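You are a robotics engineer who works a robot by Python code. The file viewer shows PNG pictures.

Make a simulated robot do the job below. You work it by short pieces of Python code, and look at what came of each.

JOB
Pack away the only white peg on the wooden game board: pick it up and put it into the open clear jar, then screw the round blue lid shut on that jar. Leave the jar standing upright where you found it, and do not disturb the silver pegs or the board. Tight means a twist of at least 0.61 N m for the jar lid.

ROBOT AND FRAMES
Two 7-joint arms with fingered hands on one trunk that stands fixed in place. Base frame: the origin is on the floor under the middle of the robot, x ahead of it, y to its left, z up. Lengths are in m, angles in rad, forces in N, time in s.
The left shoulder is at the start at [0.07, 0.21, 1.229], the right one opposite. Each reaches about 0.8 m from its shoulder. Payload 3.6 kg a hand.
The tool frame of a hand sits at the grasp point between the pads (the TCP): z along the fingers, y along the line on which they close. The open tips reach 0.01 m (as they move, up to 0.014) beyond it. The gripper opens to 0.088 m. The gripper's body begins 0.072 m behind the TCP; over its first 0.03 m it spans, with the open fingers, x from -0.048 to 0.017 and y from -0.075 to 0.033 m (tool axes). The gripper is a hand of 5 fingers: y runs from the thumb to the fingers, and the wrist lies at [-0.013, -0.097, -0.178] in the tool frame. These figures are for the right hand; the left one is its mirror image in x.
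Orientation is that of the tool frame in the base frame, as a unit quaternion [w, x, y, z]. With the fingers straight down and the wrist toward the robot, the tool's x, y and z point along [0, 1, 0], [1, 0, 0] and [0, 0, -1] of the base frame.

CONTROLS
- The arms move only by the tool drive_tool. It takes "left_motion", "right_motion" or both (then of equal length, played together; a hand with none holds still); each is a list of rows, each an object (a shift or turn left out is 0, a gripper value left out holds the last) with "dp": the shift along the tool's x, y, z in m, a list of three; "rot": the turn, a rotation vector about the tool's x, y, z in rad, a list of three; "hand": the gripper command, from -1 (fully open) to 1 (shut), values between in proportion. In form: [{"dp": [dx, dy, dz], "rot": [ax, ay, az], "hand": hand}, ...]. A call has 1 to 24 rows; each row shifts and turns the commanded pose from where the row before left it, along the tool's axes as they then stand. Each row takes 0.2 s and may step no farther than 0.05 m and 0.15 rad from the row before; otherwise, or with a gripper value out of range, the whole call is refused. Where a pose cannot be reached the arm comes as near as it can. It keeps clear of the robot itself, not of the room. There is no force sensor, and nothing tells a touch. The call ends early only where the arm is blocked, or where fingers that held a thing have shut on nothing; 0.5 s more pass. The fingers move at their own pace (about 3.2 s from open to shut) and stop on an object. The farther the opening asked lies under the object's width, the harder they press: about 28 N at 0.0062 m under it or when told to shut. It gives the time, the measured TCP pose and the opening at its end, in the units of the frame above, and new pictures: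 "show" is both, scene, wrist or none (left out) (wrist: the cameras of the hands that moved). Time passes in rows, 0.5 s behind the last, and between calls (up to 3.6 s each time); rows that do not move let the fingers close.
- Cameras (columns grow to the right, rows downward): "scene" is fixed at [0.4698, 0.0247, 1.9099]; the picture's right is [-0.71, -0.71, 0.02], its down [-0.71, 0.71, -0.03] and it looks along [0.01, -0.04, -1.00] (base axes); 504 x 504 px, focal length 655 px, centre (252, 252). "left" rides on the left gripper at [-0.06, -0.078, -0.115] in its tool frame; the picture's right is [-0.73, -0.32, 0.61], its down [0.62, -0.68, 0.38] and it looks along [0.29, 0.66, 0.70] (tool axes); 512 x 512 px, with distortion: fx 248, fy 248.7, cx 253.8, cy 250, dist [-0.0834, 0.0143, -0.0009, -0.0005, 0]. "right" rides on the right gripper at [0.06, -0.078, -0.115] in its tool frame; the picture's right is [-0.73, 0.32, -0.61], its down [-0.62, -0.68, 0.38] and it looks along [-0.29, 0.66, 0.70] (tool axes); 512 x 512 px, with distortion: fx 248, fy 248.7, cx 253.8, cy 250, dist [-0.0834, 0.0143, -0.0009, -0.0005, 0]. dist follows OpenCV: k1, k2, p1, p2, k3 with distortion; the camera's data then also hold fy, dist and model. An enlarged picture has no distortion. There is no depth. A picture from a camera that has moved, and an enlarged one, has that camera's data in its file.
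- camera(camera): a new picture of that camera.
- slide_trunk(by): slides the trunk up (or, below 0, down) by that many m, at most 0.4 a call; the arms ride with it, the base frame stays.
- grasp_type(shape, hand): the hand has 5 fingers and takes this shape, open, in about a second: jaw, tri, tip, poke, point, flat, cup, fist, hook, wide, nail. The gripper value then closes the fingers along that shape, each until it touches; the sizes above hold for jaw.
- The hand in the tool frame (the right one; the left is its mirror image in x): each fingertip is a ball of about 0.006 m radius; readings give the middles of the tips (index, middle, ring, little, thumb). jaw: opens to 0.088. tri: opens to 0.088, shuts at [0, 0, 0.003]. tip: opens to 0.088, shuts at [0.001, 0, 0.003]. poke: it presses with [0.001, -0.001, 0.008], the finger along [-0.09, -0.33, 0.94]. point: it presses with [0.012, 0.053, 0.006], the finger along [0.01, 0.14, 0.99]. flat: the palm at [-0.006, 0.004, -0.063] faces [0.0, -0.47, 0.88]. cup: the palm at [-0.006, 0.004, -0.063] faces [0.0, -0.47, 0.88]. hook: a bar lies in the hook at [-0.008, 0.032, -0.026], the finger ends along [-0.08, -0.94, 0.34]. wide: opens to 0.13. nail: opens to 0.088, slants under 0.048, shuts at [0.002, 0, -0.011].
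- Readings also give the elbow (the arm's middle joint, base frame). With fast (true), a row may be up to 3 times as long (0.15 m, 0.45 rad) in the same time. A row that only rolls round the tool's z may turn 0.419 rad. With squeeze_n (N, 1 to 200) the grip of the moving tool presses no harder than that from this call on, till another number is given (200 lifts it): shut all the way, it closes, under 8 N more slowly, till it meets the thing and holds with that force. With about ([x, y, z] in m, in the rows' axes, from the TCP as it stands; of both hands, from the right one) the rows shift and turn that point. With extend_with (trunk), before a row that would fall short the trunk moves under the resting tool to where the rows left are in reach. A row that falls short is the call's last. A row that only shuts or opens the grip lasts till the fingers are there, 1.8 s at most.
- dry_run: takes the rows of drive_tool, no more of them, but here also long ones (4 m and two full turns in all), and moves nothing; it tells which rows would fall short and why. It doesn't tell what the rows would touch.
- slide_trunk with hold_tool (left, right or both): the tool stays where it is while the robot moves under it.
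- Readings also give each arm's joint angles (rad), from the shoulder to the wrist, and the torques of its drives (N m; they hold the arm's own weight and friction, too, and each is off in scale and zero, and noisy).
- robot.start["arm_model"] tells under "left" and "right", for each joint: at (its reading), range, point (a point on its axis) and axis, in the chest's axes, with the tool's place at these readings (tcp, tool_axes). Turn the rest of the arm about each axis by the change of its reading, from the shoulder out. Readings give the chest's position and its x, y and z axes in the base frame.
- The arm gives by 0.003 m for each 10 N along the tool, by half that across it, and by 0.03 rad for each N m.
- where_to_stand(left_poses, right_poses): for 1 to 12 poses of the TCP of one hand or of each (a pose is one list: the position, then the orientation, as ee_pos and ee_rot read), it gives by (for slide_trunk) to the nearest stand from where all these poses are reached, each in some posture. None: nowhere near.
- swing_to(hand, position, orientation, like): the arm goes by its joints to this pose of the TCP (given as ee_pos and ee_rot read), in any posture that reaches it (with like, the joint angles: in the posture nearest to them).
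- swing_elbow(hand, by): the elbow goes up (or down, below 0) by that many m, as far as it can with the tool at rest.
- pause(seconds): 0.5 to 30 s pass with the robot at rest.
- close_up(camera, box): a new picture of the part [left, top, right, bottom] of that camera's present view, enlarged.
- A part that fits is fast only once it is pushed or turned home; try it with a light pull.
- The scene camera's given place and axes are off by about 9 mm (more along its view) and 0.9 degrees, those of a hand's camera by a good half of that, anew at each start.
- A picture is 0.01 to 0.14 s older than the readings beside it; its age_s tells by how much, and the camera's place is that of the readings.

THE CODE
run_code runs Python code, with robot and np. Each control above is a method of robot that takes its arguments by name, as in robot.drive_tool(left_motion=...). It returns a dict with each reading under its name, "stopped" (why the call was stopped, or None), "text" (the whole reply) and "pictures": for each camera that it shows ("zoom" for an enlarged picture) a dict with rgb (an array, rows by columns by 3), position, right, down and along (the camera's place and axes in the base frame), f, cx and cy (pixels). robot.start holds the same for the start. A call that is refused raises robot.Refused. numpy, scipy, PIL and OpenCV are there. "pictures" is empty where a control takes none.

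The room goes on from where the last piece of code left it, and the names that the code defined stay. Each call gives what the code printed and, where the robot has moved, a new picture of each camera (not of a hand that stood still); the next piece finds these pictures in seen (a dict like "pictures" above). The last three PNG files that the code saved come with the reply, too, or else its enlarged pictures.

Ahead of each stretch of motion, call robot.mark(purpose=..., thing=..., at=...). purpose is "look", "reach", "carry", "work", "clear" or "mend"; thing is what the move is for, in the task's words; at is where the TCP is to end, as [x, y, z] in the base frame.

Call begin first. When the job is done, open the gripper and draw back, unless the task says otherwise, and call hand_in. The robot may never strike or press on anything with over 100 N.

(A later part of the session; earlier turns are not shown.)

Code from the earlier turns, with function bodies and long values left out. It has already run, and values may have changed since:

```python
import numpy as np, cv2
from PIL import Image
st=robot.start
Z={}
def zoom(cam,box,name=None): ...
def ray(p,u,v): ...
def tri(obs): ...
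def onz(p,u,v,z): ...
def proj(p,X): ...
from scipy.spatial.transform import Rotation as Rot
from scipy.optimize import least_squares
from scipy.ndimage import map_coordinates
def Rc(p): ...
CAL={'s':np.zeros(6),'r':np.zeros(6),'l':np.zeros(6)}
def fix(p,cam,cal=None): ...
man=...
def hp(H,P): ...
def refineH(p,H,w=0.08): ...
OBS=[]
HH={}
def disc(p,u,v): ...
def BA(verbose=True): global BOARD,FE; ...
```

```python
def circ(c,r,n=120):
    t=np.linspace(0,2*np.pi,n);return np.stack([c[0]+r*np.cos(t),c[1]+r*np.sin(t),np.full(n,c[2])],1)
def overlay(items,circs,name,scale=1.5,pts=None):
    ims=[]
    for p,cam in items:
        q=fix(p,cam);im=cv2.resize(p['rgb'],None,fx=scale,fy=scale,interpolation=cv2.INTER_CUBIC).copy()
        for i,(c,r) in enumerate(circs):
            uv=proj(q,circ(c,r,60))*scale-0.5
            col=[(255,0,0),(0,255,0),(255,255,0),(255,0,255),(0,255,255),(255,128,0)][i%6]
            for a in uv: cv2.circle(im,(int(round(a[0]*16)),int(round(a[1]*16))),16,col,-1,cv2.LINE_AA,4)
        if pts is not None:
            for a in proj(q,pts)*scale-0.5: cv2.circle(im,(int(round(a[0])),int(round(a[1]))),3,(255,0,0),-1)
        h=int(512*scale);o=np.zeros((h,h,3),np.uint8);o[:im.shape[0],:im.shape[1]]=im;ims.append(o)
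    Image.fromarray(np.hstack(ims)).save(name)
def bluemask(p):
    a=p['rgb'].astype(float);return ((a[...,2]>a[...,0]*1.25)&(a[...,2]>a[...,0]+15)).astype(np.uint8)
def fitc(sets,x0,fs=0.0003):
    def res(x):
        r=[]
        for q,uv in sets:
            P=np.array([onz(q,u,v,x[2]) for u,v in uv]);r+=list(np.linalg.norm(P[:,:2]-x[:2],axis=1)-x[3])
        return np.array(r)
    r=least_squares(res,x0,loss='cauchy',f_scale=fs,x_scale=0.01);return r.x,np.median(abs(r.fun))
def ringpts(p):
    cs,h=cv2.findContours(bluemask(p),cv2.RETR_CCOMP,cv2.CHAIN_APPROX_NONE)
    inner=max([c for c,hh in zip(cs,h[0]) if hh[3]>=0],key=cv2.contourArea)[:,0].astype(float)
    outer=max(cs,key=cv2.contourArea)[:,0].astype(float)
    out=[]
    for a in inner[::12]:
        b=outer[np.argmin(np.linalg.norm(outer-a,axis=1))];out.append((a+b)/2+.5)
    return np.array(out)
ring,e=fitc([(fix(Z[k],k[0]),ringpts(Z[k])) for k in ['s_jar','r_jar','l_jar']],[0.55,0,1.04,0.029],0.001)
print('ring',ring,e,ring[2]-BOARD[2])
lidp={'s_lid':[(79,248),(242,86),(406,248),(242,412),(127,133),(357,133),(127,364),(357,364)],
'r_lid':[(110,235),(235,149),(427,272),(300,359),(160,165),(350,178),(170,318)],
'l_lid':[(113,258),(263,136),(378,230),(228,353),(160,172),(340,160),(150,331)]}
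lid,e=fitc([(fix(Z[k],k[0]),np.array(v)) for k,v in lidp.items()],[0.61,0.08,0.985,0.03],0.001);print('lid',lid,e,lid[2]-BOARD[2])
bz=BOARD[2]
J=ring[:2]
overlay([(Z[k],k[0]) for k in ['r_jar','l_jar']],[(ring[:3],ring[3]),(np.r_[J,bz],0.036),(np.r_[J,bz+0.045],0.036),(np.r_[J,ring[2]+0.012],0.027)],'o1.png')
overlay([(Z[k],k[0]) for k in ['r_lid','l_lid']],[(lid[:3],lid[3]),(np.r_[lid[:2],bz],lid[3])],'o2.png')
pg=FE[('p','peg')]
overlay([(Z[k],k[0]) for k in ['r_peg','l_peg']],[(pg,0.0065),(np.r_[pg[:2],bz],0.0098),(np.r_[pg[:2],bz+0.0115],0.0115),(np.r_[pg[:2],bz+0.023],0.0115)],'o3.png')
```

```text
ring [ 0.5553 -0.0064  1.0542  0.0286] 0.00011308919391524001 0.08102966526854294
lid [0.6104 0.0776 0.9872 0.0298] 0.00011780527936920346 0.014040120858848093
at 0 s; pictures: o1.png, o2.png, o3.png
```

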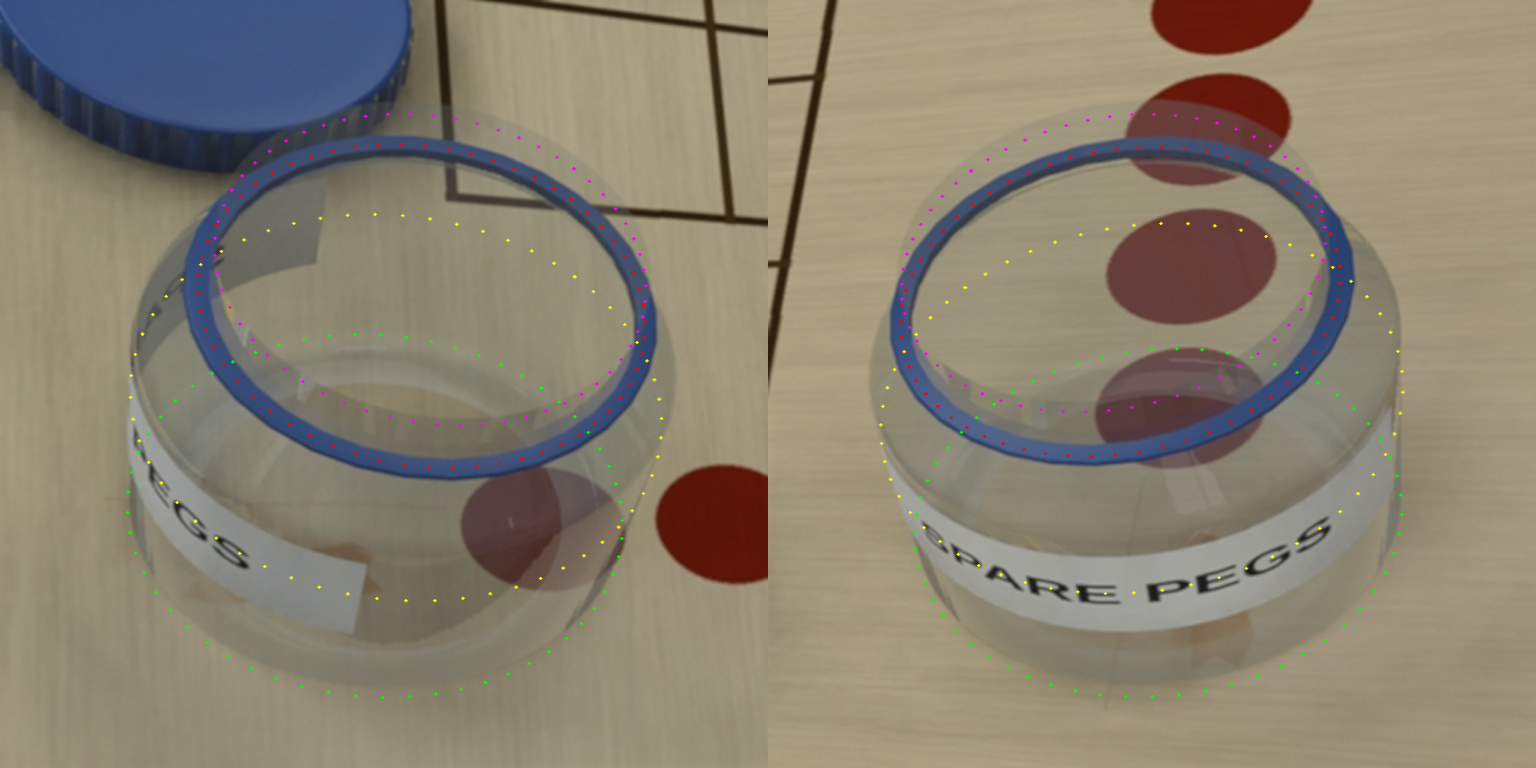

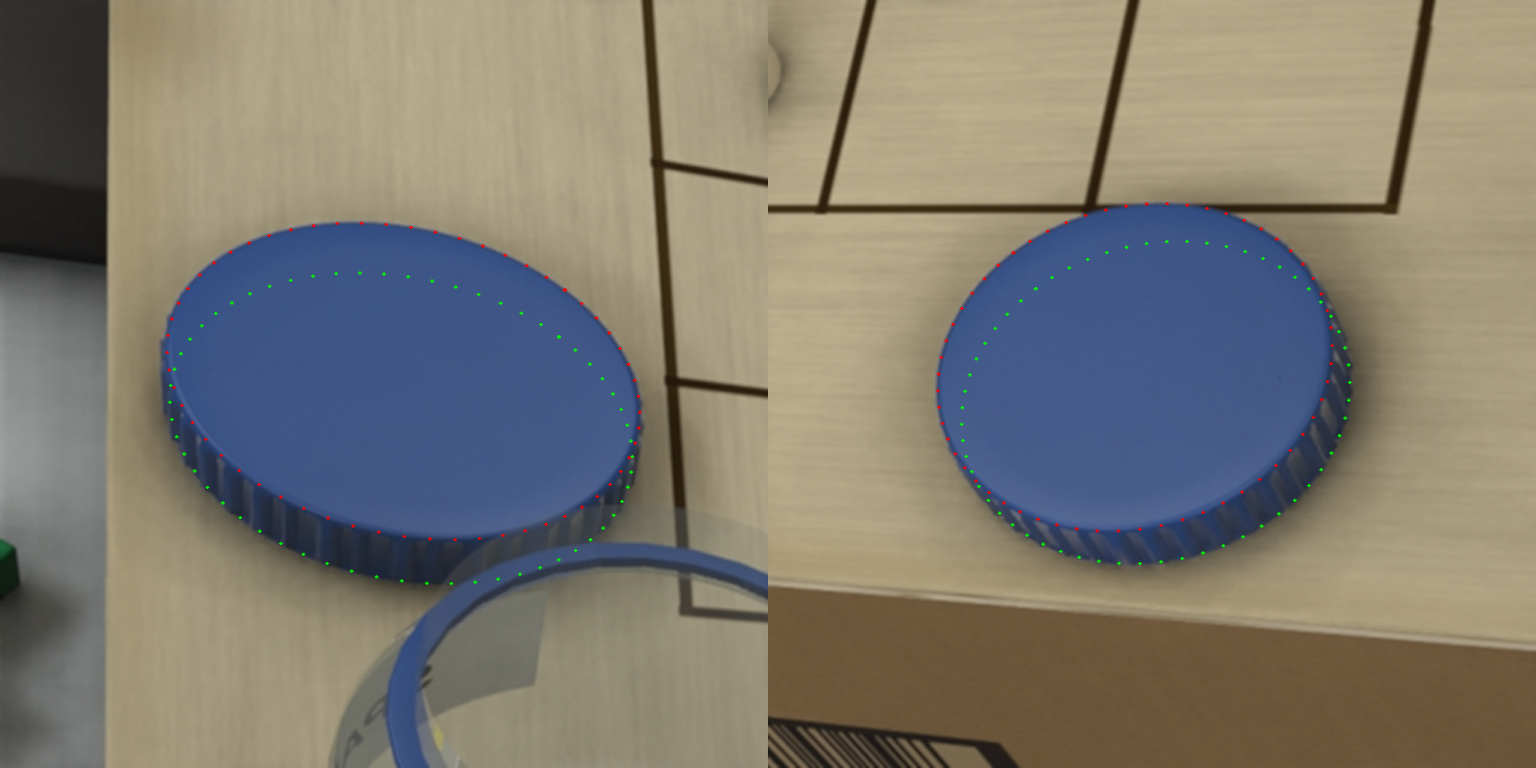

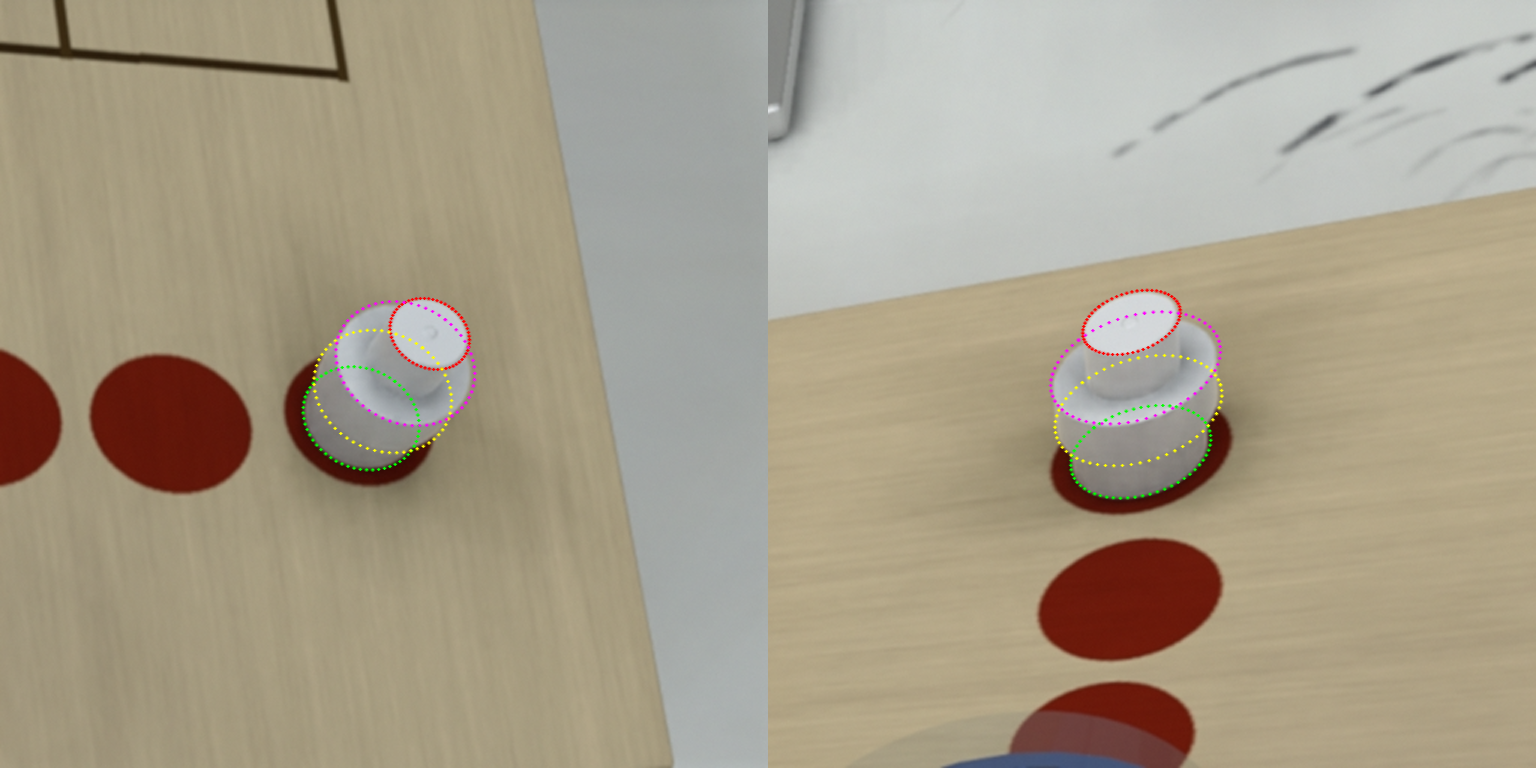

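```python
AM=st['arm_model']
def FK(side,q,chest=np.array([0.0025,-0.0015,1.2282]),allp=False):
    m=AM[side];R=np.eye(3);t=np.zeros(3);pts=[];axs=[]
    for i in range(7):
        a=np.array(m['axis'][i]);a/=np.linalg.norm(a);p=np.array(m['point'][i])
        pts.append(R@p+t+chest);axs.append(R@a)
        Ri=Rot.from_rotvec(a*(q[i]-m['at'][i])).as_matrix()
        t=t+R@(p-Ri@p);R=R@Ri
    T=np.array(m['tool_axes']).T
    pos=R@np.array(m['tcp'])+t+chest
    return (pos,R@T,np.array(pts),np.array(axs)) if allp else (pos,R@T)
def IK(side,p,R,q0,chest=np.array([0.0025,-0.0015,1.2282]),mg=0.05):
    rg=np.array(AM[side]['range']);lo,hi=rg[:,0]+mg,rg[:,1]-mg
    def res(q):
        a,b=FK(side,q,chest);return np.r_[(a-p)*10,Rot.from_matrix(b@R.T).as_rotvec()*2,0.02*((q-rg.mean(1))/(hi-lo)*2)**3]
    r=least_squares(res,np.clip(q0,lo+1e-3,hi-1e-3),bounds=(lo,hi));return r.x,np.linalg.norm(r.fun[:6])
def Rdown(deg):
    a=np.radians(deg);y=np.array([np.cos(a),np.sin(a),0]);z=np.array([0,0,-1.]);return np.stack([np.cross(y,z),y,z],1)
def Rside(deg,pitch):
    a=np.radians(deg);b=np.radians(pitch)
    z=np.array([np.cos(a)*np.cos(b),np.sin(a)*np.cos(b),-np.sin(b)]);y=np.array([np.sin(a),-np.cos(a),0]);return np.stack([np.cross(y,z),y,z],1)
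for dz in [0,0.1,0.17]:
    ch=np.array([0.0025,-0.0015,1.2282+dz]);print('dz',dz)
    q=np.array(st['left_joint angles'])
    for ps in [60,40,20,0,-30,-60,-90,-110,-130,-150]:
        q,e=IK('left',np.array([0.555,-0.006,1.063]),Rdown(ps),q,ch);print(' L',ps,q.round(2),round(e,3),FK('left',q,ch,True)[2][3].round(2))
    q=np.array(st['right_joint angles'])
    for ps in [0,20,45,70]:
        q,e=IK('right',np.array([0.654,-0.113,1.0]),Rdown(ps),q,ch);print(' Rpeg',ps,q.round(2),round(e,3),FK('right',q,ch,True)[2][3].round(2))
    for ps in [45,60,75,90,105]:
        q,e=IK('right',np.array([0.555,-0.006,1.02]),Rside(ps,15),q,ch);print(' Rjar',ps,q.round(2),round(e,3),FK('right',q,ch,True)[2][[3,5]].round(2).ravel())
```

```text
dz 0
 L 60 [-1.1   2.52  1.15  2.01  1.35 -1.27  2.37] 1.452 [0.31 0.37 1.34]
 L 40 [-1.1   2.52  1.13  2.03  1.22 -1.17  2.12] 1.249 [0.31 0.37 1.34]
 L 20 [-1.1   2.52  1.11  2.03  1.12 -1.04  1.87] 1.036 [0.31 0.37 1.34]
 L 0 [-1.1   2.52  1.08  2.02  1.09 -0.88  1.6 ] 0.836 [0.31 0.37 1.34]
 L -30 [-1.1   2.52  1.04  1.95  1.21 -0.61  1.05] 0.618 [0.31 0.37 1.33]
 L -60 [-1.1   2.52  1.    1.85  1.79 -0.43  0.09] 0.585 [0.31 0.37 1.33]
 L -90 [-1.1   2.52  0.99  1.76  2.44 -0.54 -0.93] 0.756 [0.31 0.37 1.33]
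 L -110 [-1.1   2.52  0.99  1.72  2.59 -0.69 -1.35] 0.943 [0.31 0.37 1.33]
 L -130 [-1.1   2.52  1.01  1.69  2.62 -0.84 -1.65] 1.153 [0.31 0.37 1.33]
 L -150 [-1.1   2.52  1.03  1.69  2.57 -0.98 -1.92] 1.364 [0.31 0.37 1.33]
 Rpeg 0 [-1.1   2.52  0.79  1.73  1.08 -0.59  1.45] 0.744 [ 0.31 -0.37  1.33]
 Rpeg 20 [-1.1   2.52  0.76  1.68  1.24 -0.4   1.01] 0.657 [ 0.31 -0.38  1.33]
 Rpeg 45 [-1.1   2.52  0.73  1.6   2.01 -0.27 -0.08] 0.67 [ 0.31 -0.38  1.33]
 Rpeg 70 [-1.1   2.52  0.72  1.54  2.69 -0.4  -1.08] 0.813 [ 0.31 -0.38  1.33]
 Rjar 45 [-1.1   2.52  0.56  2.19  2.81  0.93  0.67] 1.054 [ 0.31 -0.38  1.32  0.37 -0.18  1.11]
 Rjar 60 [-1.1   2.52  0.6   2.15  2.81  0.79  0.61] 0.793 [ 0.31 -0.38  1.32  0.39 -0.18  1.12]
 Rjar 75 [-1.1   2.52  0.59  2.07  2.6   0.62  0.72] 0.662 [ 0.31 -0.38  1.32  0.41 -0.19  1.12]
 Rjar 90 [-1.1   2.52  0.56  1.97  2.14  0.48  1.07] 0.637 [ 0.31 -0.38  1.32  0.43 -0.21  1.12]
 Rjar 105 [-1.1   2.52  0.56  1.87  1.54  0.44  1.56] 0.721 [ 0.31 -0.38  1.32  0.46 -0.22  1.12]
dz 0.1
 L 60 [-1.1   2.52  0.93  2.05  1.24 -1.05  2.47] 1.71 [0.31 0.37 1.43]
 L 40 [-1.1   2.52  0.9   2.07  1.08 -0.95  2.25] 1.535 [0.31 0.37 1.43]
 L 20 [-1.1   2.52  0.87  2.07  0.95 -0.83  2.03] 1.352 [0.31 0.37 1.43]
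 L 0 [-1.1   2.52  0.84  2.06  0.85 -0.68  1.81] 1.183 [0.31 0.37 1.43]
 L -30 [-1.1   2.52  0.8   2.01  0.83 -0.42  1.38] 1.004 [0.31 0.37 1.43]
 L -60 [-1.1   2.52  0.77  1.93  1.44 -0.19  0.38] 0.976 [0.31 0.37 1.43]
 L -90 [-1.1   2.52  0.77  1.86  2.56 -0.3  -1.14] 1.113 [0.31 0.37 1.43]
 L -110 [-1.1   2.52  0.79  1.82  2.69 -0.46 -1.54] 1.269 [0.31 0.37 1.43]
 L -130 [-1.1   2.52  0.81  1.8   2.67 -0.62 -1.81] 1.448 [0.31 0.37 1.43]
 L -150 [-1.1   2.52  0.84  1.79  2.58 -0.76 -2.04] 1.629 [0.31 0.37 1.43]
 Rpeg 0 [-1.1   2.52  0.6   1.8   0.76 -0.44  1.78] 1.251 [ 0.31 -0.38  1.42]
 Rpeg 20 [-1.1   2.52  0.57  1.76  0.71 -0.27  1.54] 1.185 [ 0.31 -0.38  1.42]
 Rpeg 45 [-1.1   2.52  0.55  1.71  1.35 -0.07  0.56] 1.194 [ 0.31 -0.38  1.42]
 Rpeg 70 [-1.1   2.52  0.54  1.66 -0.1   0.2   1.67] 1.299 [ 0.31 -0.38  1.42]
 Rjar 45 [-1.1   2.52  0.74  2.07  0.56 -0.66  2.95] 1.801 [ 0.31 -0.38  1.43  0.42 -0.16  1.26]
 Rjar 60 [-1.1   2.52  0.7   2.04  0.45 -0.51  2.95] 1.637 [ 0.31 -0.38  1.43  0.42 -0.17  1.25]
 Rjar 75 [-1.1   2.52  0.67  2.    0.35 -0.34  2.95] 1.533 [ 0.31 -0.38  1.43  0.43 -0.18  1.24]
 Rjar 90 [-1.1   2.52  0.65  1.95  0.25 -0.17  2.95] 1.5 [ 0.31 -0.38  1.43  0.44 -0.19  1.24]
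 Rjar 105 [-1.1   2.52  0.45  1.93  1.71  0.42  1.34] 1.363 [ 0.31 -0.38  1.42  0.43 -0.24  1.2 ]
dz 0.17
 L 60 [-1.1   2.52  0.79  2.07  1.16 -0.9   2.54] 1.991 [0.31 0.37 1.5 ]
 L 40 [-1.1   2.52  0.76  2.08  0.98 -0.82  2.34] 1.838 [0.31 0.37 1.5 ]
 L 20 [-1.1   2.52  0.73  2.08  0.82 -0.71  2.14] 1.682 [0.31 0.37 1.5 ]
 L 0 [-1.1   2.52  0.7   2.07  0.68 -0.58  1.95] 1.54 [0.31 0.37 1.5 ]
 L -30 [-1.1   2.52  0.66  2.03  0.54 -0.35  1.64] 1.393 [0.31 0.37 1.5 ]
 L -60 [-1.1   2.52  0.65  1.97  0.8  -0.11  0.97] 1.37 [0.31 0.37 1.5 ]
 L -90 [-1.1   2.52  0.65  1.91 -0.38  0.18  1.74] 1.48 [0.31 0.37 1.5 ]
 L -110 [-1.1   2.52  0.66  1.88 -0.34  0.34  1.42] 1.609 [0.31 0.37 1.5 ]
 L -130 [-1.1   2.52  0.69  1.86 -0.42  0.48  1.2 ] 1.761 [0.31 0.37 1.5 ]
 L -150 [-1.1   2.52  0.71  1.85 -0.54  0.62  1.01] 1.918 [0.31 0.37 1.5 ]
 Rpeg 0 [-1.1   2.52  0.49  1.83  0.55 -0.39  1.99] 1.703 [ 0.31 -0.38  1.49]
 Rpeg 20 [-1.1   2.52  0.47  1.8   0.36 -0.25  1.89] 1.652 [ 0.31 -0.38  1.49]
 Rpeg 45 [-1.1   2.52  0.46  1.77 -0.13 -0.07  2.03] 1.658 [ 0.31 -0.38  1.49]
 Rpeg 70 [-1.1   2.52  0.45  1.72  0.39  0.12  1.15] 1.74 [ 0.31 -0.38  1.49]
 Rjar 45 [-1.1   2.52  0.4   2.15  2.81  0.73  0.71] 2.03 [ 0.31 -0.38  1.49  0.37 -0.22  1.25]
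 Rjar 60 [-1.1   2.52  0.42  2.12  2.78  0.63  0.64] 1.897 [ 0.31 -0.38  1.49  0.38 -0.22  1.26]
 Rjar 75 [-1.1   2.52  0.4   2.07  2.52  0.53  0.76] 1.826 [ 0.31 -0.38  1.49  0.4  -0.23  1.26]
 Rjar 90 [-1.1   2.52  0.39  2.02  2.19  0.45  0.95] 1.812 [ 0.31 -0.38  1.49  0.41 -0.24  1.25]
 Rjar 105 [-1.1   2.52  0.39  1.96  1.79  0.4   1.22] 1.858 [ 0.31 -0.38  1.49  0.42 -0.25  1.26]
at 0 s; pictures: none, as the robot has not moved
```

```python
def rodr(a,t):
    K=np.array([[0,-a[2],a[1]],[a[2],0,-a[0]],[-a[1],a[0],0]]);return np.eye(3)+np.sin(t)*K+(1-np.cos(t))*K@K
AMn={s:dict(ax=np.array(AM[s]['axis'])/np.linalg.norm(AM[s]['axis'],axis=1,keepdims=True),pt=np.array(AM[s]['point']),at=np.array(AM[s]['at']),tcp=np.array(AM[s]['tcp']),T=np.array(AM[s]['tool_axes']).T) for s in AM}
def FK(side,q,chest=np.array([0.0025,-0.0015,1.2282]),allp=False):
    m=AMn[side];R=np.eye(3);t=np.zeros(3);pts=[];axs=[]
    for i in range(7):
        a=m['ax'][i];p=m['pt'][i]
        if allp: pts.append(R@p+t+chest);axs.append(R@a)
        Ri=rodr(a,q[i]-m['at'][i]);t=t+R@(p-Ri@p);R=R@Ri
    pos=R@m['tcp']+t+chest
    return (pos,R@m['T'],np.array(pts),np.array(axs)) if allp else (pos,R@m['T'])
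rng=np.random.default_rng(0)
def marg(side,q):
    rg=np.array(AM[side]['range']);return np.minimum(q-rg[:,0],rg[:,1]-q).min()
def IKm(side,p,R,ch,n=10):
    rg=np.array(AM[side]['range']);out=[]
    for i in range(n):
        q,e=IK(side,p,R,rng.uniform(rg[:,0],rg[:,1]),ch)
        if e<0.01 and not any(np.abs(q-o).max()<0.3 for o in out): out.append(q)
    return sorted(out,key=lambda q:-marg(side,q))
import time;t0=time.time()
for dz in [0.1,0,-0.15]:
    ch=np.array([0.0025,-0.0015,1.2282+dz]);print('dz',dz)
    for nm,side,p,R in [('L-30','left',[0.555,-0.006,1.063],Rdown(-30)),('peg30','right',[0.654,-0.113,1.0],Rdown(30)),('jar75','right',[0.555,-0.006,1.02],Rside(75,10))]:
        for q in IKm(side,np.array(p),R,ch): print(nm,q.round(2),round(marg(side,q),2),FK(side,q,ch,True)[2][3].round(2))
print(time.time()-t0)
```

```text
dz 0.1
L-30 [ 1.6   0.42 -1.89  1.67 -2.14  0.83 -2.12] 0.58 [0.36 0.31 1.33]
L-30 [ 1.48  0.44 -1.74  1.67  0.96 -0.93  0.94] 0.48 [0.36 0.31 1.3 ]
peg30 [ 1.19  0.49 -1.4   1.18  1.13 -0.79  0.22] 0.62 [ 0.34 -0.33  1.23]
peg30 [ 0.77  0.19 -0.45  1.18 -2.57  1.19  2.95] 0.05 [ 0.3  -0.26  1.13]
jar75 [ 0.26  0.38 -0.64  1.62  0.7  -0.18  1.22] 0.78 [ 0.17 -0.31  1.05]
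jar75 [ 0.22  0.33 -0.56  1.62 -2.27  0.23 -2.16] 0.59 [ 0.16 -0.3   1.05]
dz 0
L-30 [ 1.85  0.43 -1.89  1.71 -1.86  0.89 -2.21] 0.53 [0.35 0.31 1.3 ]
L-30 [ 1.78  0.45 -1.8   1.71  1.24 -0.95  0.91] 0.46 [0.35 0.32 1.28]
peg30 [ 1.46  0.56 -1.56  1.31  1.32 -0.88  0.3 ] 0.54 [ 0.34 -0.35  1.2 ]
peg30 [ 1.58  0.55 -1.76  1.31 -1.71  0.77 -2.81] 0.19 [ 0.35 -0.35  1.23]
jar75 [ 0.31  0.38 -0.54  1.89  0.52 -0.5   1.47] 0.63 [ 0.18 -0.31  0.96]
jar75 [ 1.45  0.69 -2.05  1.89 -0.7  -0.7  -2.63] 0.37 [ 0.32 -0.39  1.18]
jar75 [ 1.22  0.75 -1.76  1.89  2.51  0.58  0.26] 0.35 [ 0.3  -0.4   1.14]
dz -0.15
L-30 [ 2.13  0.4  -1.82  1.57  1.69 -1.04  0.69] 0.38 [0.32 0.3  1.23]
peg30 [ 1.85  0.53 -1.72  1.26  1.66 -1.01  0.23] 0.41 [ 0.34 -0.34  1.15]
peg30 [ 1.86  0.53 -1.74  1.26 -1.47  1.   -2.91] 0.09 [ 0.34 -0.34  1.15]
jar75 [ 0.68  0.5  -0.62  2.08  0.51 -0.84  1.84] 0.43 [ 0.26 -0.34  0.88]
jar75 [ 2.01  0.69 -2.23  2.08 -0.3  -0.65 -2.63] 0.33 [ 0.31 -0.39  1.17]
jar75 [ 0.66  0.47 -0.58  2.08 -2.62  0.86 -1.35] 0.24 [ 0.26 -0.34  0.87]
jar75 [-1.04  2.52  0.79  2.08 -0.37 -0.69 -2.47] 0.05 [ 0.31 -0.37  1.19]
jar75 [ 2.05  0.67 -2.28  2.08  2.81  0.67  0.58] 0.05 [ 0.31 -0.38  1.18]
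5.06816291809082
at 0 s; pictures: none, as the robot has not moved
```

```python
def q2R(q): return Rot.from_quat([q[1],q[2],q[3],q[0]]).as_matrix()
def R2q(R): 
    x,y,z,w=Rot.from_matrix(R).as_quat();return [float(w),float(x),float(y),float(z)]
LAST=dict(st)
def pose(side,r=None):
    r=r or LAST;return np.array(r[side+'_ee_pos']),q2R(r[side+'_ee_rot'])
def rows_from(p0,R0,poses,hands=None):
    rows=[]
    for i,(p,R) in enumerate(poses):
        row={'dp':[float(a) for a in R0.T@(p-p0)],'rot':[float(a) for a in Rot.from_matrix(R0.T@R).as_rotvec()]}
        if hands is not None and hands[i] is not None: row['hand']=float(hands[i])
        rows.append(row);p0,R0=p,R
    return rows
def line(p0,R0,p1,R1,step=0.04,rs=0.13,n=None):
    p0=np.array(p0,float);p1=np.array(p1,float)
    w=Rot.from_matrix(R0.T@R1).as_rotvec()
    n=n or int(max(1,np.ceil(np.linalg.norm(p1-p0)/step),np.ceil(np.linalg.norm(w)/rs)))
    return [(p0+(p1-p0)*t,R0@Rot.from_rotvec(w*t).as_matrix()) for t in np.arange(1,n+1)/n]
p0,R0=pose('right')
print(robot.dry_run(right_motion=rows_from(p0,R0,line(p0,R0,[0.654,-0.113,1.0],Rdown(35))))['text'])
p0,R0=pose('left')
print(robot.dry_run(left_motion=rows_from(p0,R0,line(p0,R0,[0.61,0.078,0.985],Rdown(-35))))['text'])
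w=robot.where_to_stand(left_poses=[[0.61,0.078,0.985]+R2q(Rdown(-30))]+[[0.555,-0.006,1.063]+R2q(Rdown(a)) for a in [20,-30,-80,-120]],right_poses=[[0.654,-0.113,1.0]+R2q(Rdown(35))]+[[0.555,-0.006,1.02]+R2q(Rside(75,10))]*4)
print(w['text'])
for dz in [0,0.08,0.15]:
    ch=np.array([0.0025,-0.0015,1.2282+dz]);print('dz',dz)
    q=np.array([1.48,0.44,-1.74,1.67,0.96,-0.93,0.94])
    for ps in [60,40,20,0,-30,-60,-90,-110,-130,-150]:
        q,e=IK('left',np.array([0.555,-0.006,1.063]),Rdown(ps),q,ch);print(' L',ps,q.round(2),round(e,3),round(marg('left',q),2),FK('left',q,ch,True)[2][3].round(2))
    q=np.array([0.26,0.38,-0.64,1.62,0.7,-0.18,1.22])
    for ps in [45,60,75,90,105]:
        q,e=IK('right',np.array([0.555,-0.006,1.02]),Rside(ps,10),q,ch);print(' Rjar',ps,q.round(2),round(e,3),FK('right',q,ch,True)[2][[3,5]].round(2).ravel())
```

```text
right hand would fall short: row 10, 11 (row 10: joint 1, 2 at its end (1 is at the shoulder); short by 0.027 m and 0.035 rad; another posture of the arm reaches the last pose; with extend_with the robot looks for a place from which the rows are in reach)
right fingertips at the last pose, as now bent (base frame): [[0.691, -0.08, 0.999], [0.7, -0.091, 0.998], [0.708, -0.102, 1.001], [0.714, -0.114, 1.017], [0.613, -0.141, 1.0]]
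left hand would fall short: row 10, 11 (row 10: joint 1, 2 at its end (1 is at the shoulder); short by 0.023 m and 0.035 rad; another posture of the arm reaches the last pose; with extend_with the robot looks for a place from which the rows are in reach)
left fingertips at the last pose, as now bent (base frame): [[0.645, 0.044, 0.984], [0.654, 0.055, 0.983], [0.662, 0.066, 0.986], [0.668, 0.078, 1.002], [0.567, 0.105, 0.985]]
by: 0.0
dz 0
 L 60 [ 2.15 -0.23 -2.41  1.27  1.97 -1.36  2.22] 0.001 0.05 [0.33 0.12 1.37]
 L 40 [ 2.15 -0.09 -2.29  1.47  1.69 -1.25  2.08] 0.0 0.16 [0.34 0.16 1.38]
 L 20 [ 2.1   0.07 -2.2   1.62  1.45 -1.15  1.89] 0.0 0.26 [0.34 0.21 1.37]
 L 0 [ 2.    0.25 -2.06  1.71  1.26 -1.08  1.59] 0.0 0.34 [0.35 0.26 1.34]
 L -30 [ 1.78  0.45 -1.8   1.71  1.24 -0.95  0.91] 0.0 0.46 [0.35 0.32 1.28]
 L -60 [ 1.64  0.49 -1.63  1.57  1.61 -0.9   0.04] 0.0 0.51 [0.35 0.33 1.25]
 L -90 [ 1.62  0.4  -1.61  1.3   2.06 -1.07 -0.79] 0.0 0.34 [0.36 0.3  1.24]
 L -110 [ 1.67  0.28 -1.71  1.06  2.32 -1.27 -1.25] 0.001 0.14 [0.37 0.26 1.25]
 L -130 [ 1.85  0.1  -2.18  0.9   2.81 -1.36 -1.77] 0.099 0.05 [0.37 0.22 1.3 ]
 L -150 [ 1.91  0.07 -2.26  1.    2.81 -1.36 -2.04] 0.381 0.05 [0.37 0.21 1.31]
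 Rjar 45 [ 0.14  0.07 -0.57  1.98 -0.57 -0.79  2.1 ] 0.0 [ 0.14 -0.22  0.93  0.36 -0.06  1.04]
 Rjar 60 [ 0.19  0.21 -0.51  1.97 -0.07 -0.63  1.81] 0.0 [ 0.15 -0.26  0.94  0.38 -0.11  1.04]
 Rjar 75 [ 0.31  0.38 -0.54  1.89  0.52 -0.5   1.47] 0.0 [ 0.18 -0.31  0.96  0.42 -0.15  1.04]
 Rjar 90 [ 0.55  0.58 -0.77  1.73  1.33 -0.36  0.92] 0.0 [ 0.23 -0.36  1.01  0.46 -0.18  1.04]
 Rjar 105 [ 0.57  0.44 -0.59  1.5   1.79 -0.75  0.36] 0.0 [ 0.25 -0.33  1.    0.51 -0.2   1.04]
dz 0.08
 L 60 [ 1.93 -0.22 -2.38  1.24  1.77 -1.36  2.34] 0.001 0.06 [0.35 0.12 1.39]
 L 40 [ 1.94 -0.09 -2.3   1.44  1.5  -1.25  2.2 ] 0.0 0.17 [0.36 0.16 1.4 ]
 L 20 [ 1.9   0.07 -2.2   1.59  1.24 -1.16  2.  ] 0.0 0.25 [0.37 0.21 1.39]
 L 0 [ 1.79  0.25 -2.05  1.68  1.03 -1.09  1.68] 0.0 0.33 [0.37 0.26 1.36]
 L -30 [ 1.55  0.45 -1.76  1.69  1.01 -0.93  0.94] 0.0 0.48 [0.36 0.32 1.3 ]
 L -60 [ 1.42  0.48 -1.57  1.55  1.42 -0.85  0.03] 0.0 0.56 [0.35 0.32 1.27]
 L -90 [ 1.44  0.39 -1.57  1.27  1.93 -1.01 -0.84] 0.0 0.41 [0.36 0.3  1.27]
 L -110 [ 1.49  0.26 -1.68  1.03  2.2  -1.2  -1.31] 0.0 0.21 [0.37 0.26 1.28]
 L -130 [ 1.68  0.02 -2.23  0.74  2.81 -1.36 -1.87] 0.013 0.05 [0.38 0.19 1.32]
 L -150 [ 1.74 -0.   -2.32  0.85  2.81 -1.36 -2.13] 0.274 0.05 [0.38 0.19 1.34]
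 Rjar 45 [ 0.03  0.02 -0.5   1.77 -0.79 -0.52  2.27] 0.0 [ 0.11 -0.2   1.    0.36 -0.06  1.04]
 Rjar 60 [ 0.09  0.15 -0.47  1.77 -0.11 -0.36  1.75] 0.0 [ 0.12 -0.25  1.01  0.38 -0.11  1.04]
 Rjar 75 [ 0.26  0.38 -0.61  1.68  0.64 -0.25  1.28] 0.0 [ 0.17 -0.31  1.03  0.42 -0.15  1.04]
 Rjar 90 [ 0.35  0.37 -0.54  1.52  1.6  -0.48  0.34] 0.0 [ 0.19 -0.31  1.04  0.46 -0.18  1.04]
 Rjar 105 [ 0.49  0.33 -0.54  1.29  1.88 -0.81  0.05] 0.0 [ 0.23 -0.3   1.06  0.51 -0.2   1.04]
dz 0.15
 L 60 [ 1.72 -0.22 -2.36  1.15  1.6  -1.36  2.39] 0.001 0.06 [0.37 0.12 1.4 ]
 L 40 [ 1.73 -0.09 -2.28  1.36  1.33 -1.26  2.26] 0.0 0.15 [0.37 0.16 1.41]
 L 20 [ 1.68  0.07 -2.18  1.51  1.05 -1.19  2.04] 0.0 0.23 [0.38 0.21 1.4 ]
 L 0 [ 1.56  0.25 -2.    1.6   0.83 -1.1   1.68] 0.0 0.31 [0.37 0.26 1.36]
 L -30 [ 1.32  0.43 -1.67  1.61  0.83 -0.92  0.91] 0.0 0.5 [0.35 0.31 1.3 ]
 L -60 [ 1.22  0.45 -1.5   1.46  1.29 -0.81 -0.04] 0.0 0.6 [0.34 0.32 1.28]
 L -90 [ 1.27  0.35 -1.52  1.18  1.84 -0.97 -0.92] 0.0 0.45 [0.36 0.29 1.29]
 L -110 [ 1.34  0.22 -1.63  0.92  2.11 -1.17 -1.41] 0.0 0.24 [0.37 0.25 1.31]
 L -130 [ 1.49 -0.04 -2.21  0.56  2.74 -1.36 -1.95] 0.01 0.05 [0.37 0.17 1.34]
 L -150 [ 1.58 -0.07 -2.38  0.67  2.81 -1.36 -2.22] 0.243 0.05 [0.38 0.17 1.36]
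 Rjar 45 [-0.02 -0.1  -0.37  1.53 -1.2  -0.26  2.58] 0.001 [ 0.09 -0.17  1.07  0.36 -0.06  1.04]
 Rjar 60 [ 0.05  0.07 -0.41  1.53  0.02 -0.12  1.53] 0.0 [ 0.11 -0.22  1.07  0.38 -0.11  1.04]
 Rjar 75 [ 0.33  0.42 -0.82  1.44  0.99  0.03  1.01] 0.0 [ 0.18 -0.32  1.11  0.42 -0.15  1.04]
 Rjar 90 [ 0.79  0.56 -1.46  1.27  0.7   0.35  1.73] 0.0 [ 0.27 -0.35  1.19  0.46 -0.18  1.04]
 Rjar 105 [ 0.95  0.46 -1.66  0.99  0.32  0.67  2.2 ] 0.0 [ 0.3  -0.32  1.21  0.51 -0.2   1.04]
at 0 s; pictures: scene
```

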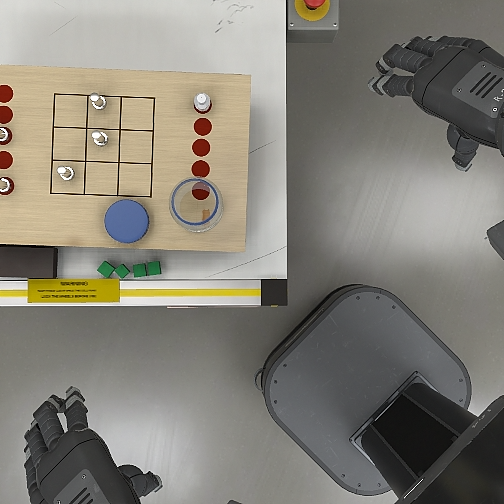

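```python
ch=np.array([0.0025,-0.0015,1.2282])
for side,p,R,seeds in [('right',[0.64,-0.12,1.10],Rdown(35),[[1.46,0.56,-1.56,1.31,1.32,-0.88,0.3],[2.1,0.4,-2.1,1.3,1.3,-0.8,0.5]]),('left',[0.60,0.09,1.14],Rdown(-45),[[1.78,0.45,-1.8,1.71,1.24,-0.95,0.91]])]:
    for s in seeds:
        q1,e=IK(side,np.array(p),R,np.array(s),ch);q0=np.array(st[side+'_joint angles']);print(side,q1.round(2),e)
        for t in np.linspace(0,1,9):
            a,b,P,_=FK(side,q0+(q1-q0)*t,ch,True);print('  ',a.round(3),b[:,2].round(2),P[3].round(2))
print('stay in the start branch, trunk lower')
for dz in [-0.1,-0.2]:
    ch=np.array([0.0025,-0.0015,1.2282+dz]);print('dz',dz)
    q=np.array(st['left_joint angles'])
    for ps in [20,0,-30,-60,-90,-110]:
        q,e=IK('left',np.array([0.555,-0.006,1.063]),Rdown(ps),q,ch,0.02);print(' L',ps,q.round(2),round(e,3))
```

```text
right [ 1.72  0.61 -1.66  1.37  1.59 -0.96  0.17] 9.507276460116134e-05
   [ 0.435 -0.184  1.355] [ 0. -0. -1.] [ 0.12 -0.39  1.48]
   [ 0.445 -0.314  1.375] [ 0.13  0.16 -0.98] [ 0.08 -0.44  1.43]
   [ 0.446 -0.415  1.343] [ 0.21  0.32 -0.93] [ 0.05 -0.49  1.36]
   [ 0.464 -0.463  1.274] [ 0.22  0.46 -0.86] [ 0.06 -0.51  1.29]
   [ 0.504 -0.447  1.198] [ 0.17  0.56 -0.81] [ 0.1  -0.52  1.23]
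   [ 0.555 -0.379  1.14 ] [ 0.06  0.59 -0.81] [ 0.17 -0.5   1.2 ]
   [ 0.597 -0.282  1.109] [-0.05  0.51 -0.86] [ 0.24 -0.47  1.19]
   [ 0.623 -0.188  1.097] [-0.09  0.31 -0.95] [ 0.3  -0.42  1.22]
   [ 0.64 -0.12  1.1 ] [ 0.  0. -1.] [ 0.34 -0.36  1.27]
right [ 1.72  0.61 -1.66  1.37  1.59 -0.96  0.17] 9.507174702820668e-05
   [ 0.435 -0.184  1.355] [ 0. -0. -1.] [ 0.12 -0.39  1.48]
   [ 0.445 -0.314  1.375] [ 0.13  0.16 -0.98] [ 0.08 -0.44  1.43]
   [ 0.446 -0.415  1.343] [ 0.21  0.32 -0.93] [ 0.05 -0.49  1.36]
   [ 0.464 -0.463  1.274] [ 0.22  0.46 -0.86] [ 0.06 -0.51  1.29]
   [ 0.504 -0.447  1.198] [ 0.17  0.56 -0.81] [ 0.1  -0.52  1.23]
   [ 0.555 -0.379  1.14 ] [ 0.06  0.59 -0.81] [ 0.17 -0.5   1.2 ]
   [ 0.597 -0.282  1.109] [-0.05  0.51 -0.86] [ 0.24 -0.47  1.19]
   [ 0.623 -0.188  1.097] [-0.09  0.31 -0.95] [ 0.3  -0.42  1.22]
   [ 0.64 -0.12  1.1 ] [ 0.  0. -1.] [ 0.34 -0.36  1.27]
left [ 1.83  0.63 -1.68  1.48  1.73 -0.99  0.07] 0.00011514806074214818
   [0.432 0.19  1.352] [ 0. -0. -1.] [0.12 0.4  1.47]
   [0.436 0.309 1.366] [ 0.11 -0.16 -0.98] [0.08 0.45 1.42]
   [0.437 0.396 1.335] [ 0.17 -0.32 -0.93] [0.05 0.49 1.35]
   [0.456 0.43  1.276] [ 0.18 -0.47 -0.86] [0.07 0.51 1.29]
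   [0.495 0.406 1.215] [ 0.12 -0.57 -0.81] [0.11 0.51 1.23]
   [0.539 0.334 1.172] [ 0.01 -0.6  -0.8 ] [0.17 0.5  1.2 ]
   [0.573 0.239 1.151] [-0.08 -0.51 -0.86] [0.24 0.47 1.2 ]
   [0.59  0.149 1.142] [-0.1  -0.3  -0.95] [0.29 0.42 1.24]
   [0.6  0.09 1.14] [ 0. -0. -1.] [0.33 0.37 1.29]
stay in the start branch, trunk lower
dz -0.1
 L 20 [-1.13  2.55  1.39  1.93  1.25 -1.28  1.71] 0.837
 L 0 [-1.13  2.55  1.37  1.91  1.26 -1.13  1.41] 0.619
 L -30 [-1.13  2.55  1.34  1.82  1.45 -0.9   0.82] 0.383
 L -60 [-1.13  2.55  1.3   1.69  1.91 -0.76  0.01] 0.349
 L -90 [-1.13  2.55  1.26  1.59  2.36 -0.84 -0.79] 0.535
 L -110 [-1.13  2.55  1.25  1.55  2.51 -0.96 -1.18] 0.738
dz -0.2
 L 20 [-1.07  2.55  1.55  1.84  1.36 -1.39  1.58] 0.906
 L 0 [-1.09  2.55  1.57  1.81  1.39 -1.28  1.26] 0.69
 L -30 [-1.11  2.55  1.57  1.72  1.58 -1.09  0.7 ] 0.465
 L -60 [-1.13  2.55  1.55  1.59  1.93 -1.   -0.  ] 0.436
 L -90 [-1.13  2.55  1.51  1.49  2.3  -1.05 -0.68] 0.616
 L -110 [-1.13  2.55  1.48  1.45  2.46 -1.15 -1.05] 0.817
at 0 s; pictures: none, as the robot has not moved
```

```python
def upd(r):
    LAST.update({k:v for k,v in r.items() if k!='pictures'});return r
ch=np.array(LAST['chest position'])
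ph=np.array([0.648,-0.117,1.09]);Rh=Rdown(35)
q1,e=IK('right',ph,Rh,np.array([1.72,0.61,-1.66,1.37,1.59,-0.96,0.17]),ch)
robot.mark(purpose='reach',thing='white peg',at=[0.654,-0.113,1.003])
r=upd(robot.grasp_type(shape='tri',hand='right'));print(r['right_fingertips'])
try:
    r=upd(robot.swing_to(hand='right',position=ph.tolist(),orientation=R2q(Rh),like=q1.tolist()));print(r['text'])
except robot.Refused as ex: print('refused',ex)
```

```text
[[0.0073, 0.0487, 0.001], [-0.0072, 0.0501, 0.0023], [-0.0206, -0.0059, -0.0417], [-0.0313, -0.0067, -0.0474], [-0.0004, -0.0503, 0.0007]]
clock: 5.4
left_ee_pos: [0.435, 0.1928, 1.3515]
left_ee_rot: [-0.001, 0.706, 0.708, -0.001]
left_finger_gap: 0.0876
left_shape: jaw
left_fingertips: [[-0.005, 0.0488, 0.0021], [0.0087, 0.0504, 0.003], [0.0232, 0.0496, 0.0], [0.0361, 0.0486, -0.0161], [-0.0004, -0.0498, 0.0012]]
left_joint angles: [-0.136, 2.421, 0.806, 1.864, 2.08, -1.267, 0.84]
left_joint torques: [7.29, 4.13, 4.3, -4.14, -0.49, 0.33, 0.0]
left_elbow: [0.122, 0.398, 1.4632]
right_ee_pos: [0.6482, -0.1163, 1.0895]
right_ee_rot: [0.0, 0.463, 0.886, -0.001]
right_finger_gap: 0.0864
right_shape: tri
right_fingertips: [[0.0073, 0.0487, 0.001], [-0.0072, 0.0501, 0.0023], [-0.0213, -0.0062, -0.0457], [-0.0303, -0.0072, -0.0507], [-0.0004, -0.0503, 0.0007]]
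right_joint angles: [1.669, 0.597, -1.585, 1.339, 1.541, -0.99, 0.162]
right_joint torques: [12.95, 0.25, 4.37, -0.27, -0.03, 0.35, 0.04]
right_elbow: [0.3382, -0.3566, 1.2505]
trunk travel left (down, up): [-0.764, 0.176]
chest position: [0.0044, 0.0004, 1.2242]
chest axes: [[1.0, 0.0, -0.0027], [0.0, 1.0, -0.0002], [0.0027, 0.0002, 1.0]]
at 5 s; pictures: scene, right
```

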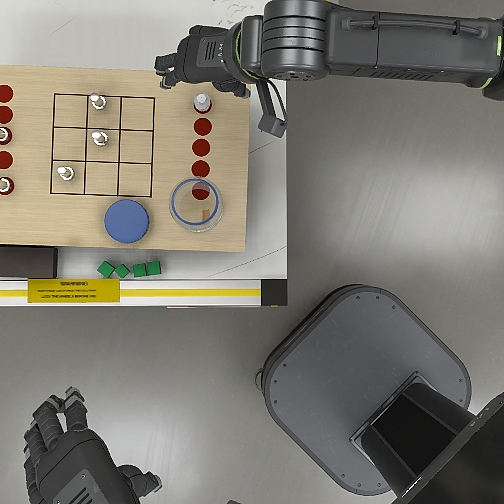

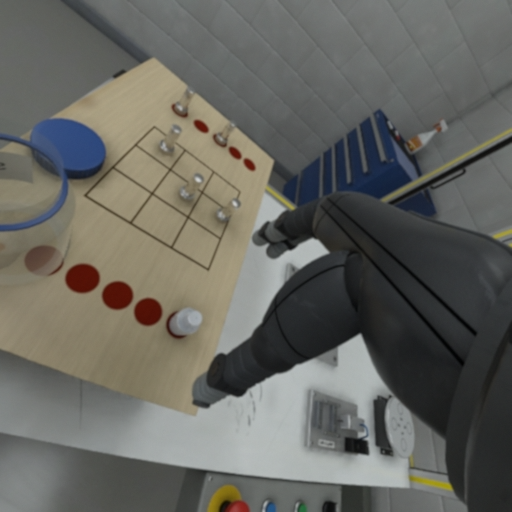

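```python
CN={'r':'right','l':'left','s':'scene'}
def zoom_at(cam,P,pad=12,name=None,minsz=50):
    full=robot.camera(camera=CN[cam])['pictures'][CN[cam]]
    uv=proj(fix(full,cam),np.array(P));W=full['rgb'].shape[0]
    c=(uv.min(0)+uv.max(0))/2;h=min(W/2,max(minsz/2,(uv.max(0)-uv.min(0)).max()/2+pad))
    h=int(h);c=np.clip(np.round(c),h,W-h)
    return zoom(CN[cam],[c[0]-h,c[1]-h,c[0]+h,c[1]+h],name)
C4=[(0,0),(3,0),(0,3),(3,3)]
p=zoom_at('r',[FE[('g',)+c] for c in C4],name='r_grid2')
print(proj(fix(p,'r'),np.array([FE[('g',)+c] for c in C4])))
p2=zoom_at('r',[FE[('b','d2')],FE[('p','peg')]],pad=25,name='r_peg2')
print(proj(fix(p2,'r'),np.array([FE[('b','d2')],FE[('b','d1')],FE[('p','peg')]])))
pr,Rr=pose('right');tips=pr+np.array(LAST['right_fingertips'])@Rr.T
p3=zoom_at('l',list(tips)+[FE[('p','peg')]],name='l_rh')
print(proj(fix(p3,'l'),tips))
```

```text
[[481.8793 251.0926]
 [396.8671 458.6117]
 [244.2588  65.9751]
 [ 46.8472 252.2384]]
[[112.645  205.994 ]
 [234.6448 268.5047]
 [418.7457 289.9779]]
[[ 68.8242 325.8884]
 [ 77.008  298.0104]
 [271.0055 119.5319]
 [282.8956  82.6091]
 [429.5797 257.5321]]
at 5 s; pictures: 028_zoom.png, 030_zoom.png, 032_zoom.png
```

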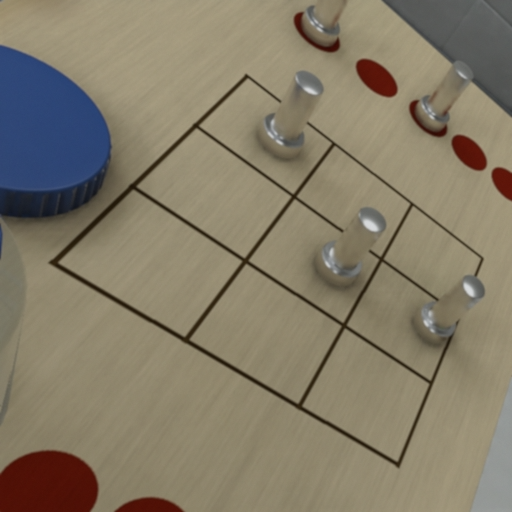

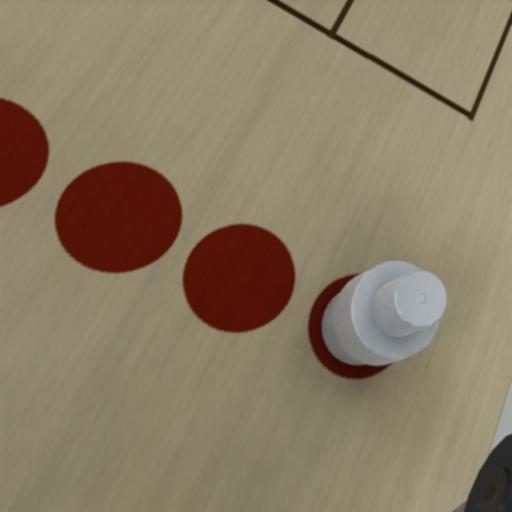

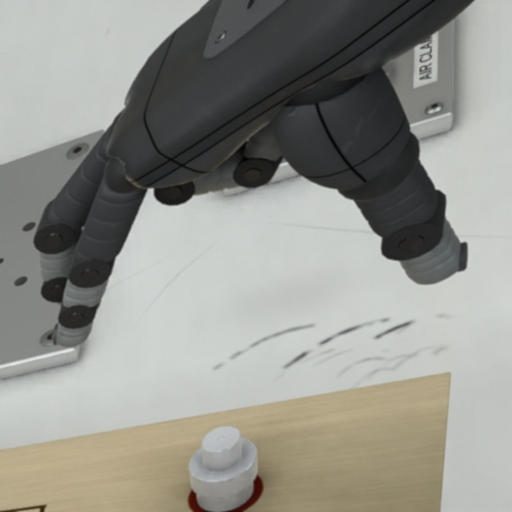

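```python
def addgrid(k,uv=None,s=0.5):
    p=Z[k]
    if uv is None: uv=proj(fix(p,k[0]),np.array([FE[('g',)+c] for c in C4]))
    H=cv2.findHomography(np.array(C4,float),np.array(uv,float))[0]
    H,n,e=refineH(p,H);print(k,n,e,hp(H,C4).ravel())
    for ij in C4: OBS.append((p,k[0],('g',)+ij,*(hp(H,ij)[0]+0.5),s))
addgrid('r_grid2',[(483,258),(398,464),(247,75),(54,262)])
for k,f,u,v in [('r_peg2','d1',239,277),('r_peg2','d2',118,216)]:
    c=disc(Z[k],u,v);OBS.append((Z[k],k[0],('b',f),*c,1.5))
OBS.append((Z['r_peg2'],'r',('p','peg'),422.5,299,1))
OBS.append((Z['l_rh'],'l',('p','peg'),221.5,439.5,1.5))
OBS.append((Z['l_rh'],'l',('b','c2'),450.5,373,1.5))
OBS.append((Z['l_rh'],'l',('k',)+tuple(tips[4]),432,258,3))
OBS.append((Z['l_rh'],'l',('k',)+tuple(tips[0]),72,329,3))
r=BA()
p=zoom_at('s',list(tips)+[FE[('p','peg')]],name='s_rh2')
p2=zoom_at('r',list(tips[[0,1,4]]),pad=25,name='r_rh2')
overlay([(p,'s'),(p2,'r')],[],'o1.png',pts=tips)
```

```text
r_grid2 353 0.0007520108510108425 [482.114  257.824  397.8566 464.3527 246.7959  75.5515  52.7448 262.6163]
cost 16.57391307504346 n 120 max 2.018645812878874
{'s': array([ 0.0038, -0.0033,  0.0101, -0.0092,  0.012 ,  0.0017]), 'r': array([ 0.0042, -0.001 ,  0.0081, -0.0019, -0.0022, -0.0018]), 'l': array([-0.0032,  0.003 , -0.0028,  0.0094,  0.0046,  0.0002])}
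board [ 0.8165  0.0221  0.9672 -2.3902  0.047 ] [0.0018 0.001  0.0021 0.0028 0.0002]
('b', 'c1') [ 0.4676 -0.0105  0.9672] [0.0011 0.0011]
('b', 'c2') [ 0.6401 -0.1952  0.9672] [0.0014 0.0014]
('b', 'd1') [ 0.636  -0.0941  0.9672] [0.0013 0.0011]
('b', 'd2') [ 0.6164 -0.0714  0.9672] [0.0012 0.0011]
('p', 'peg') [ 0.6588 -0.1164  1.0025] [0.0014 0.0012 0.002 ]
at 5 s; pictures: o1.png
```

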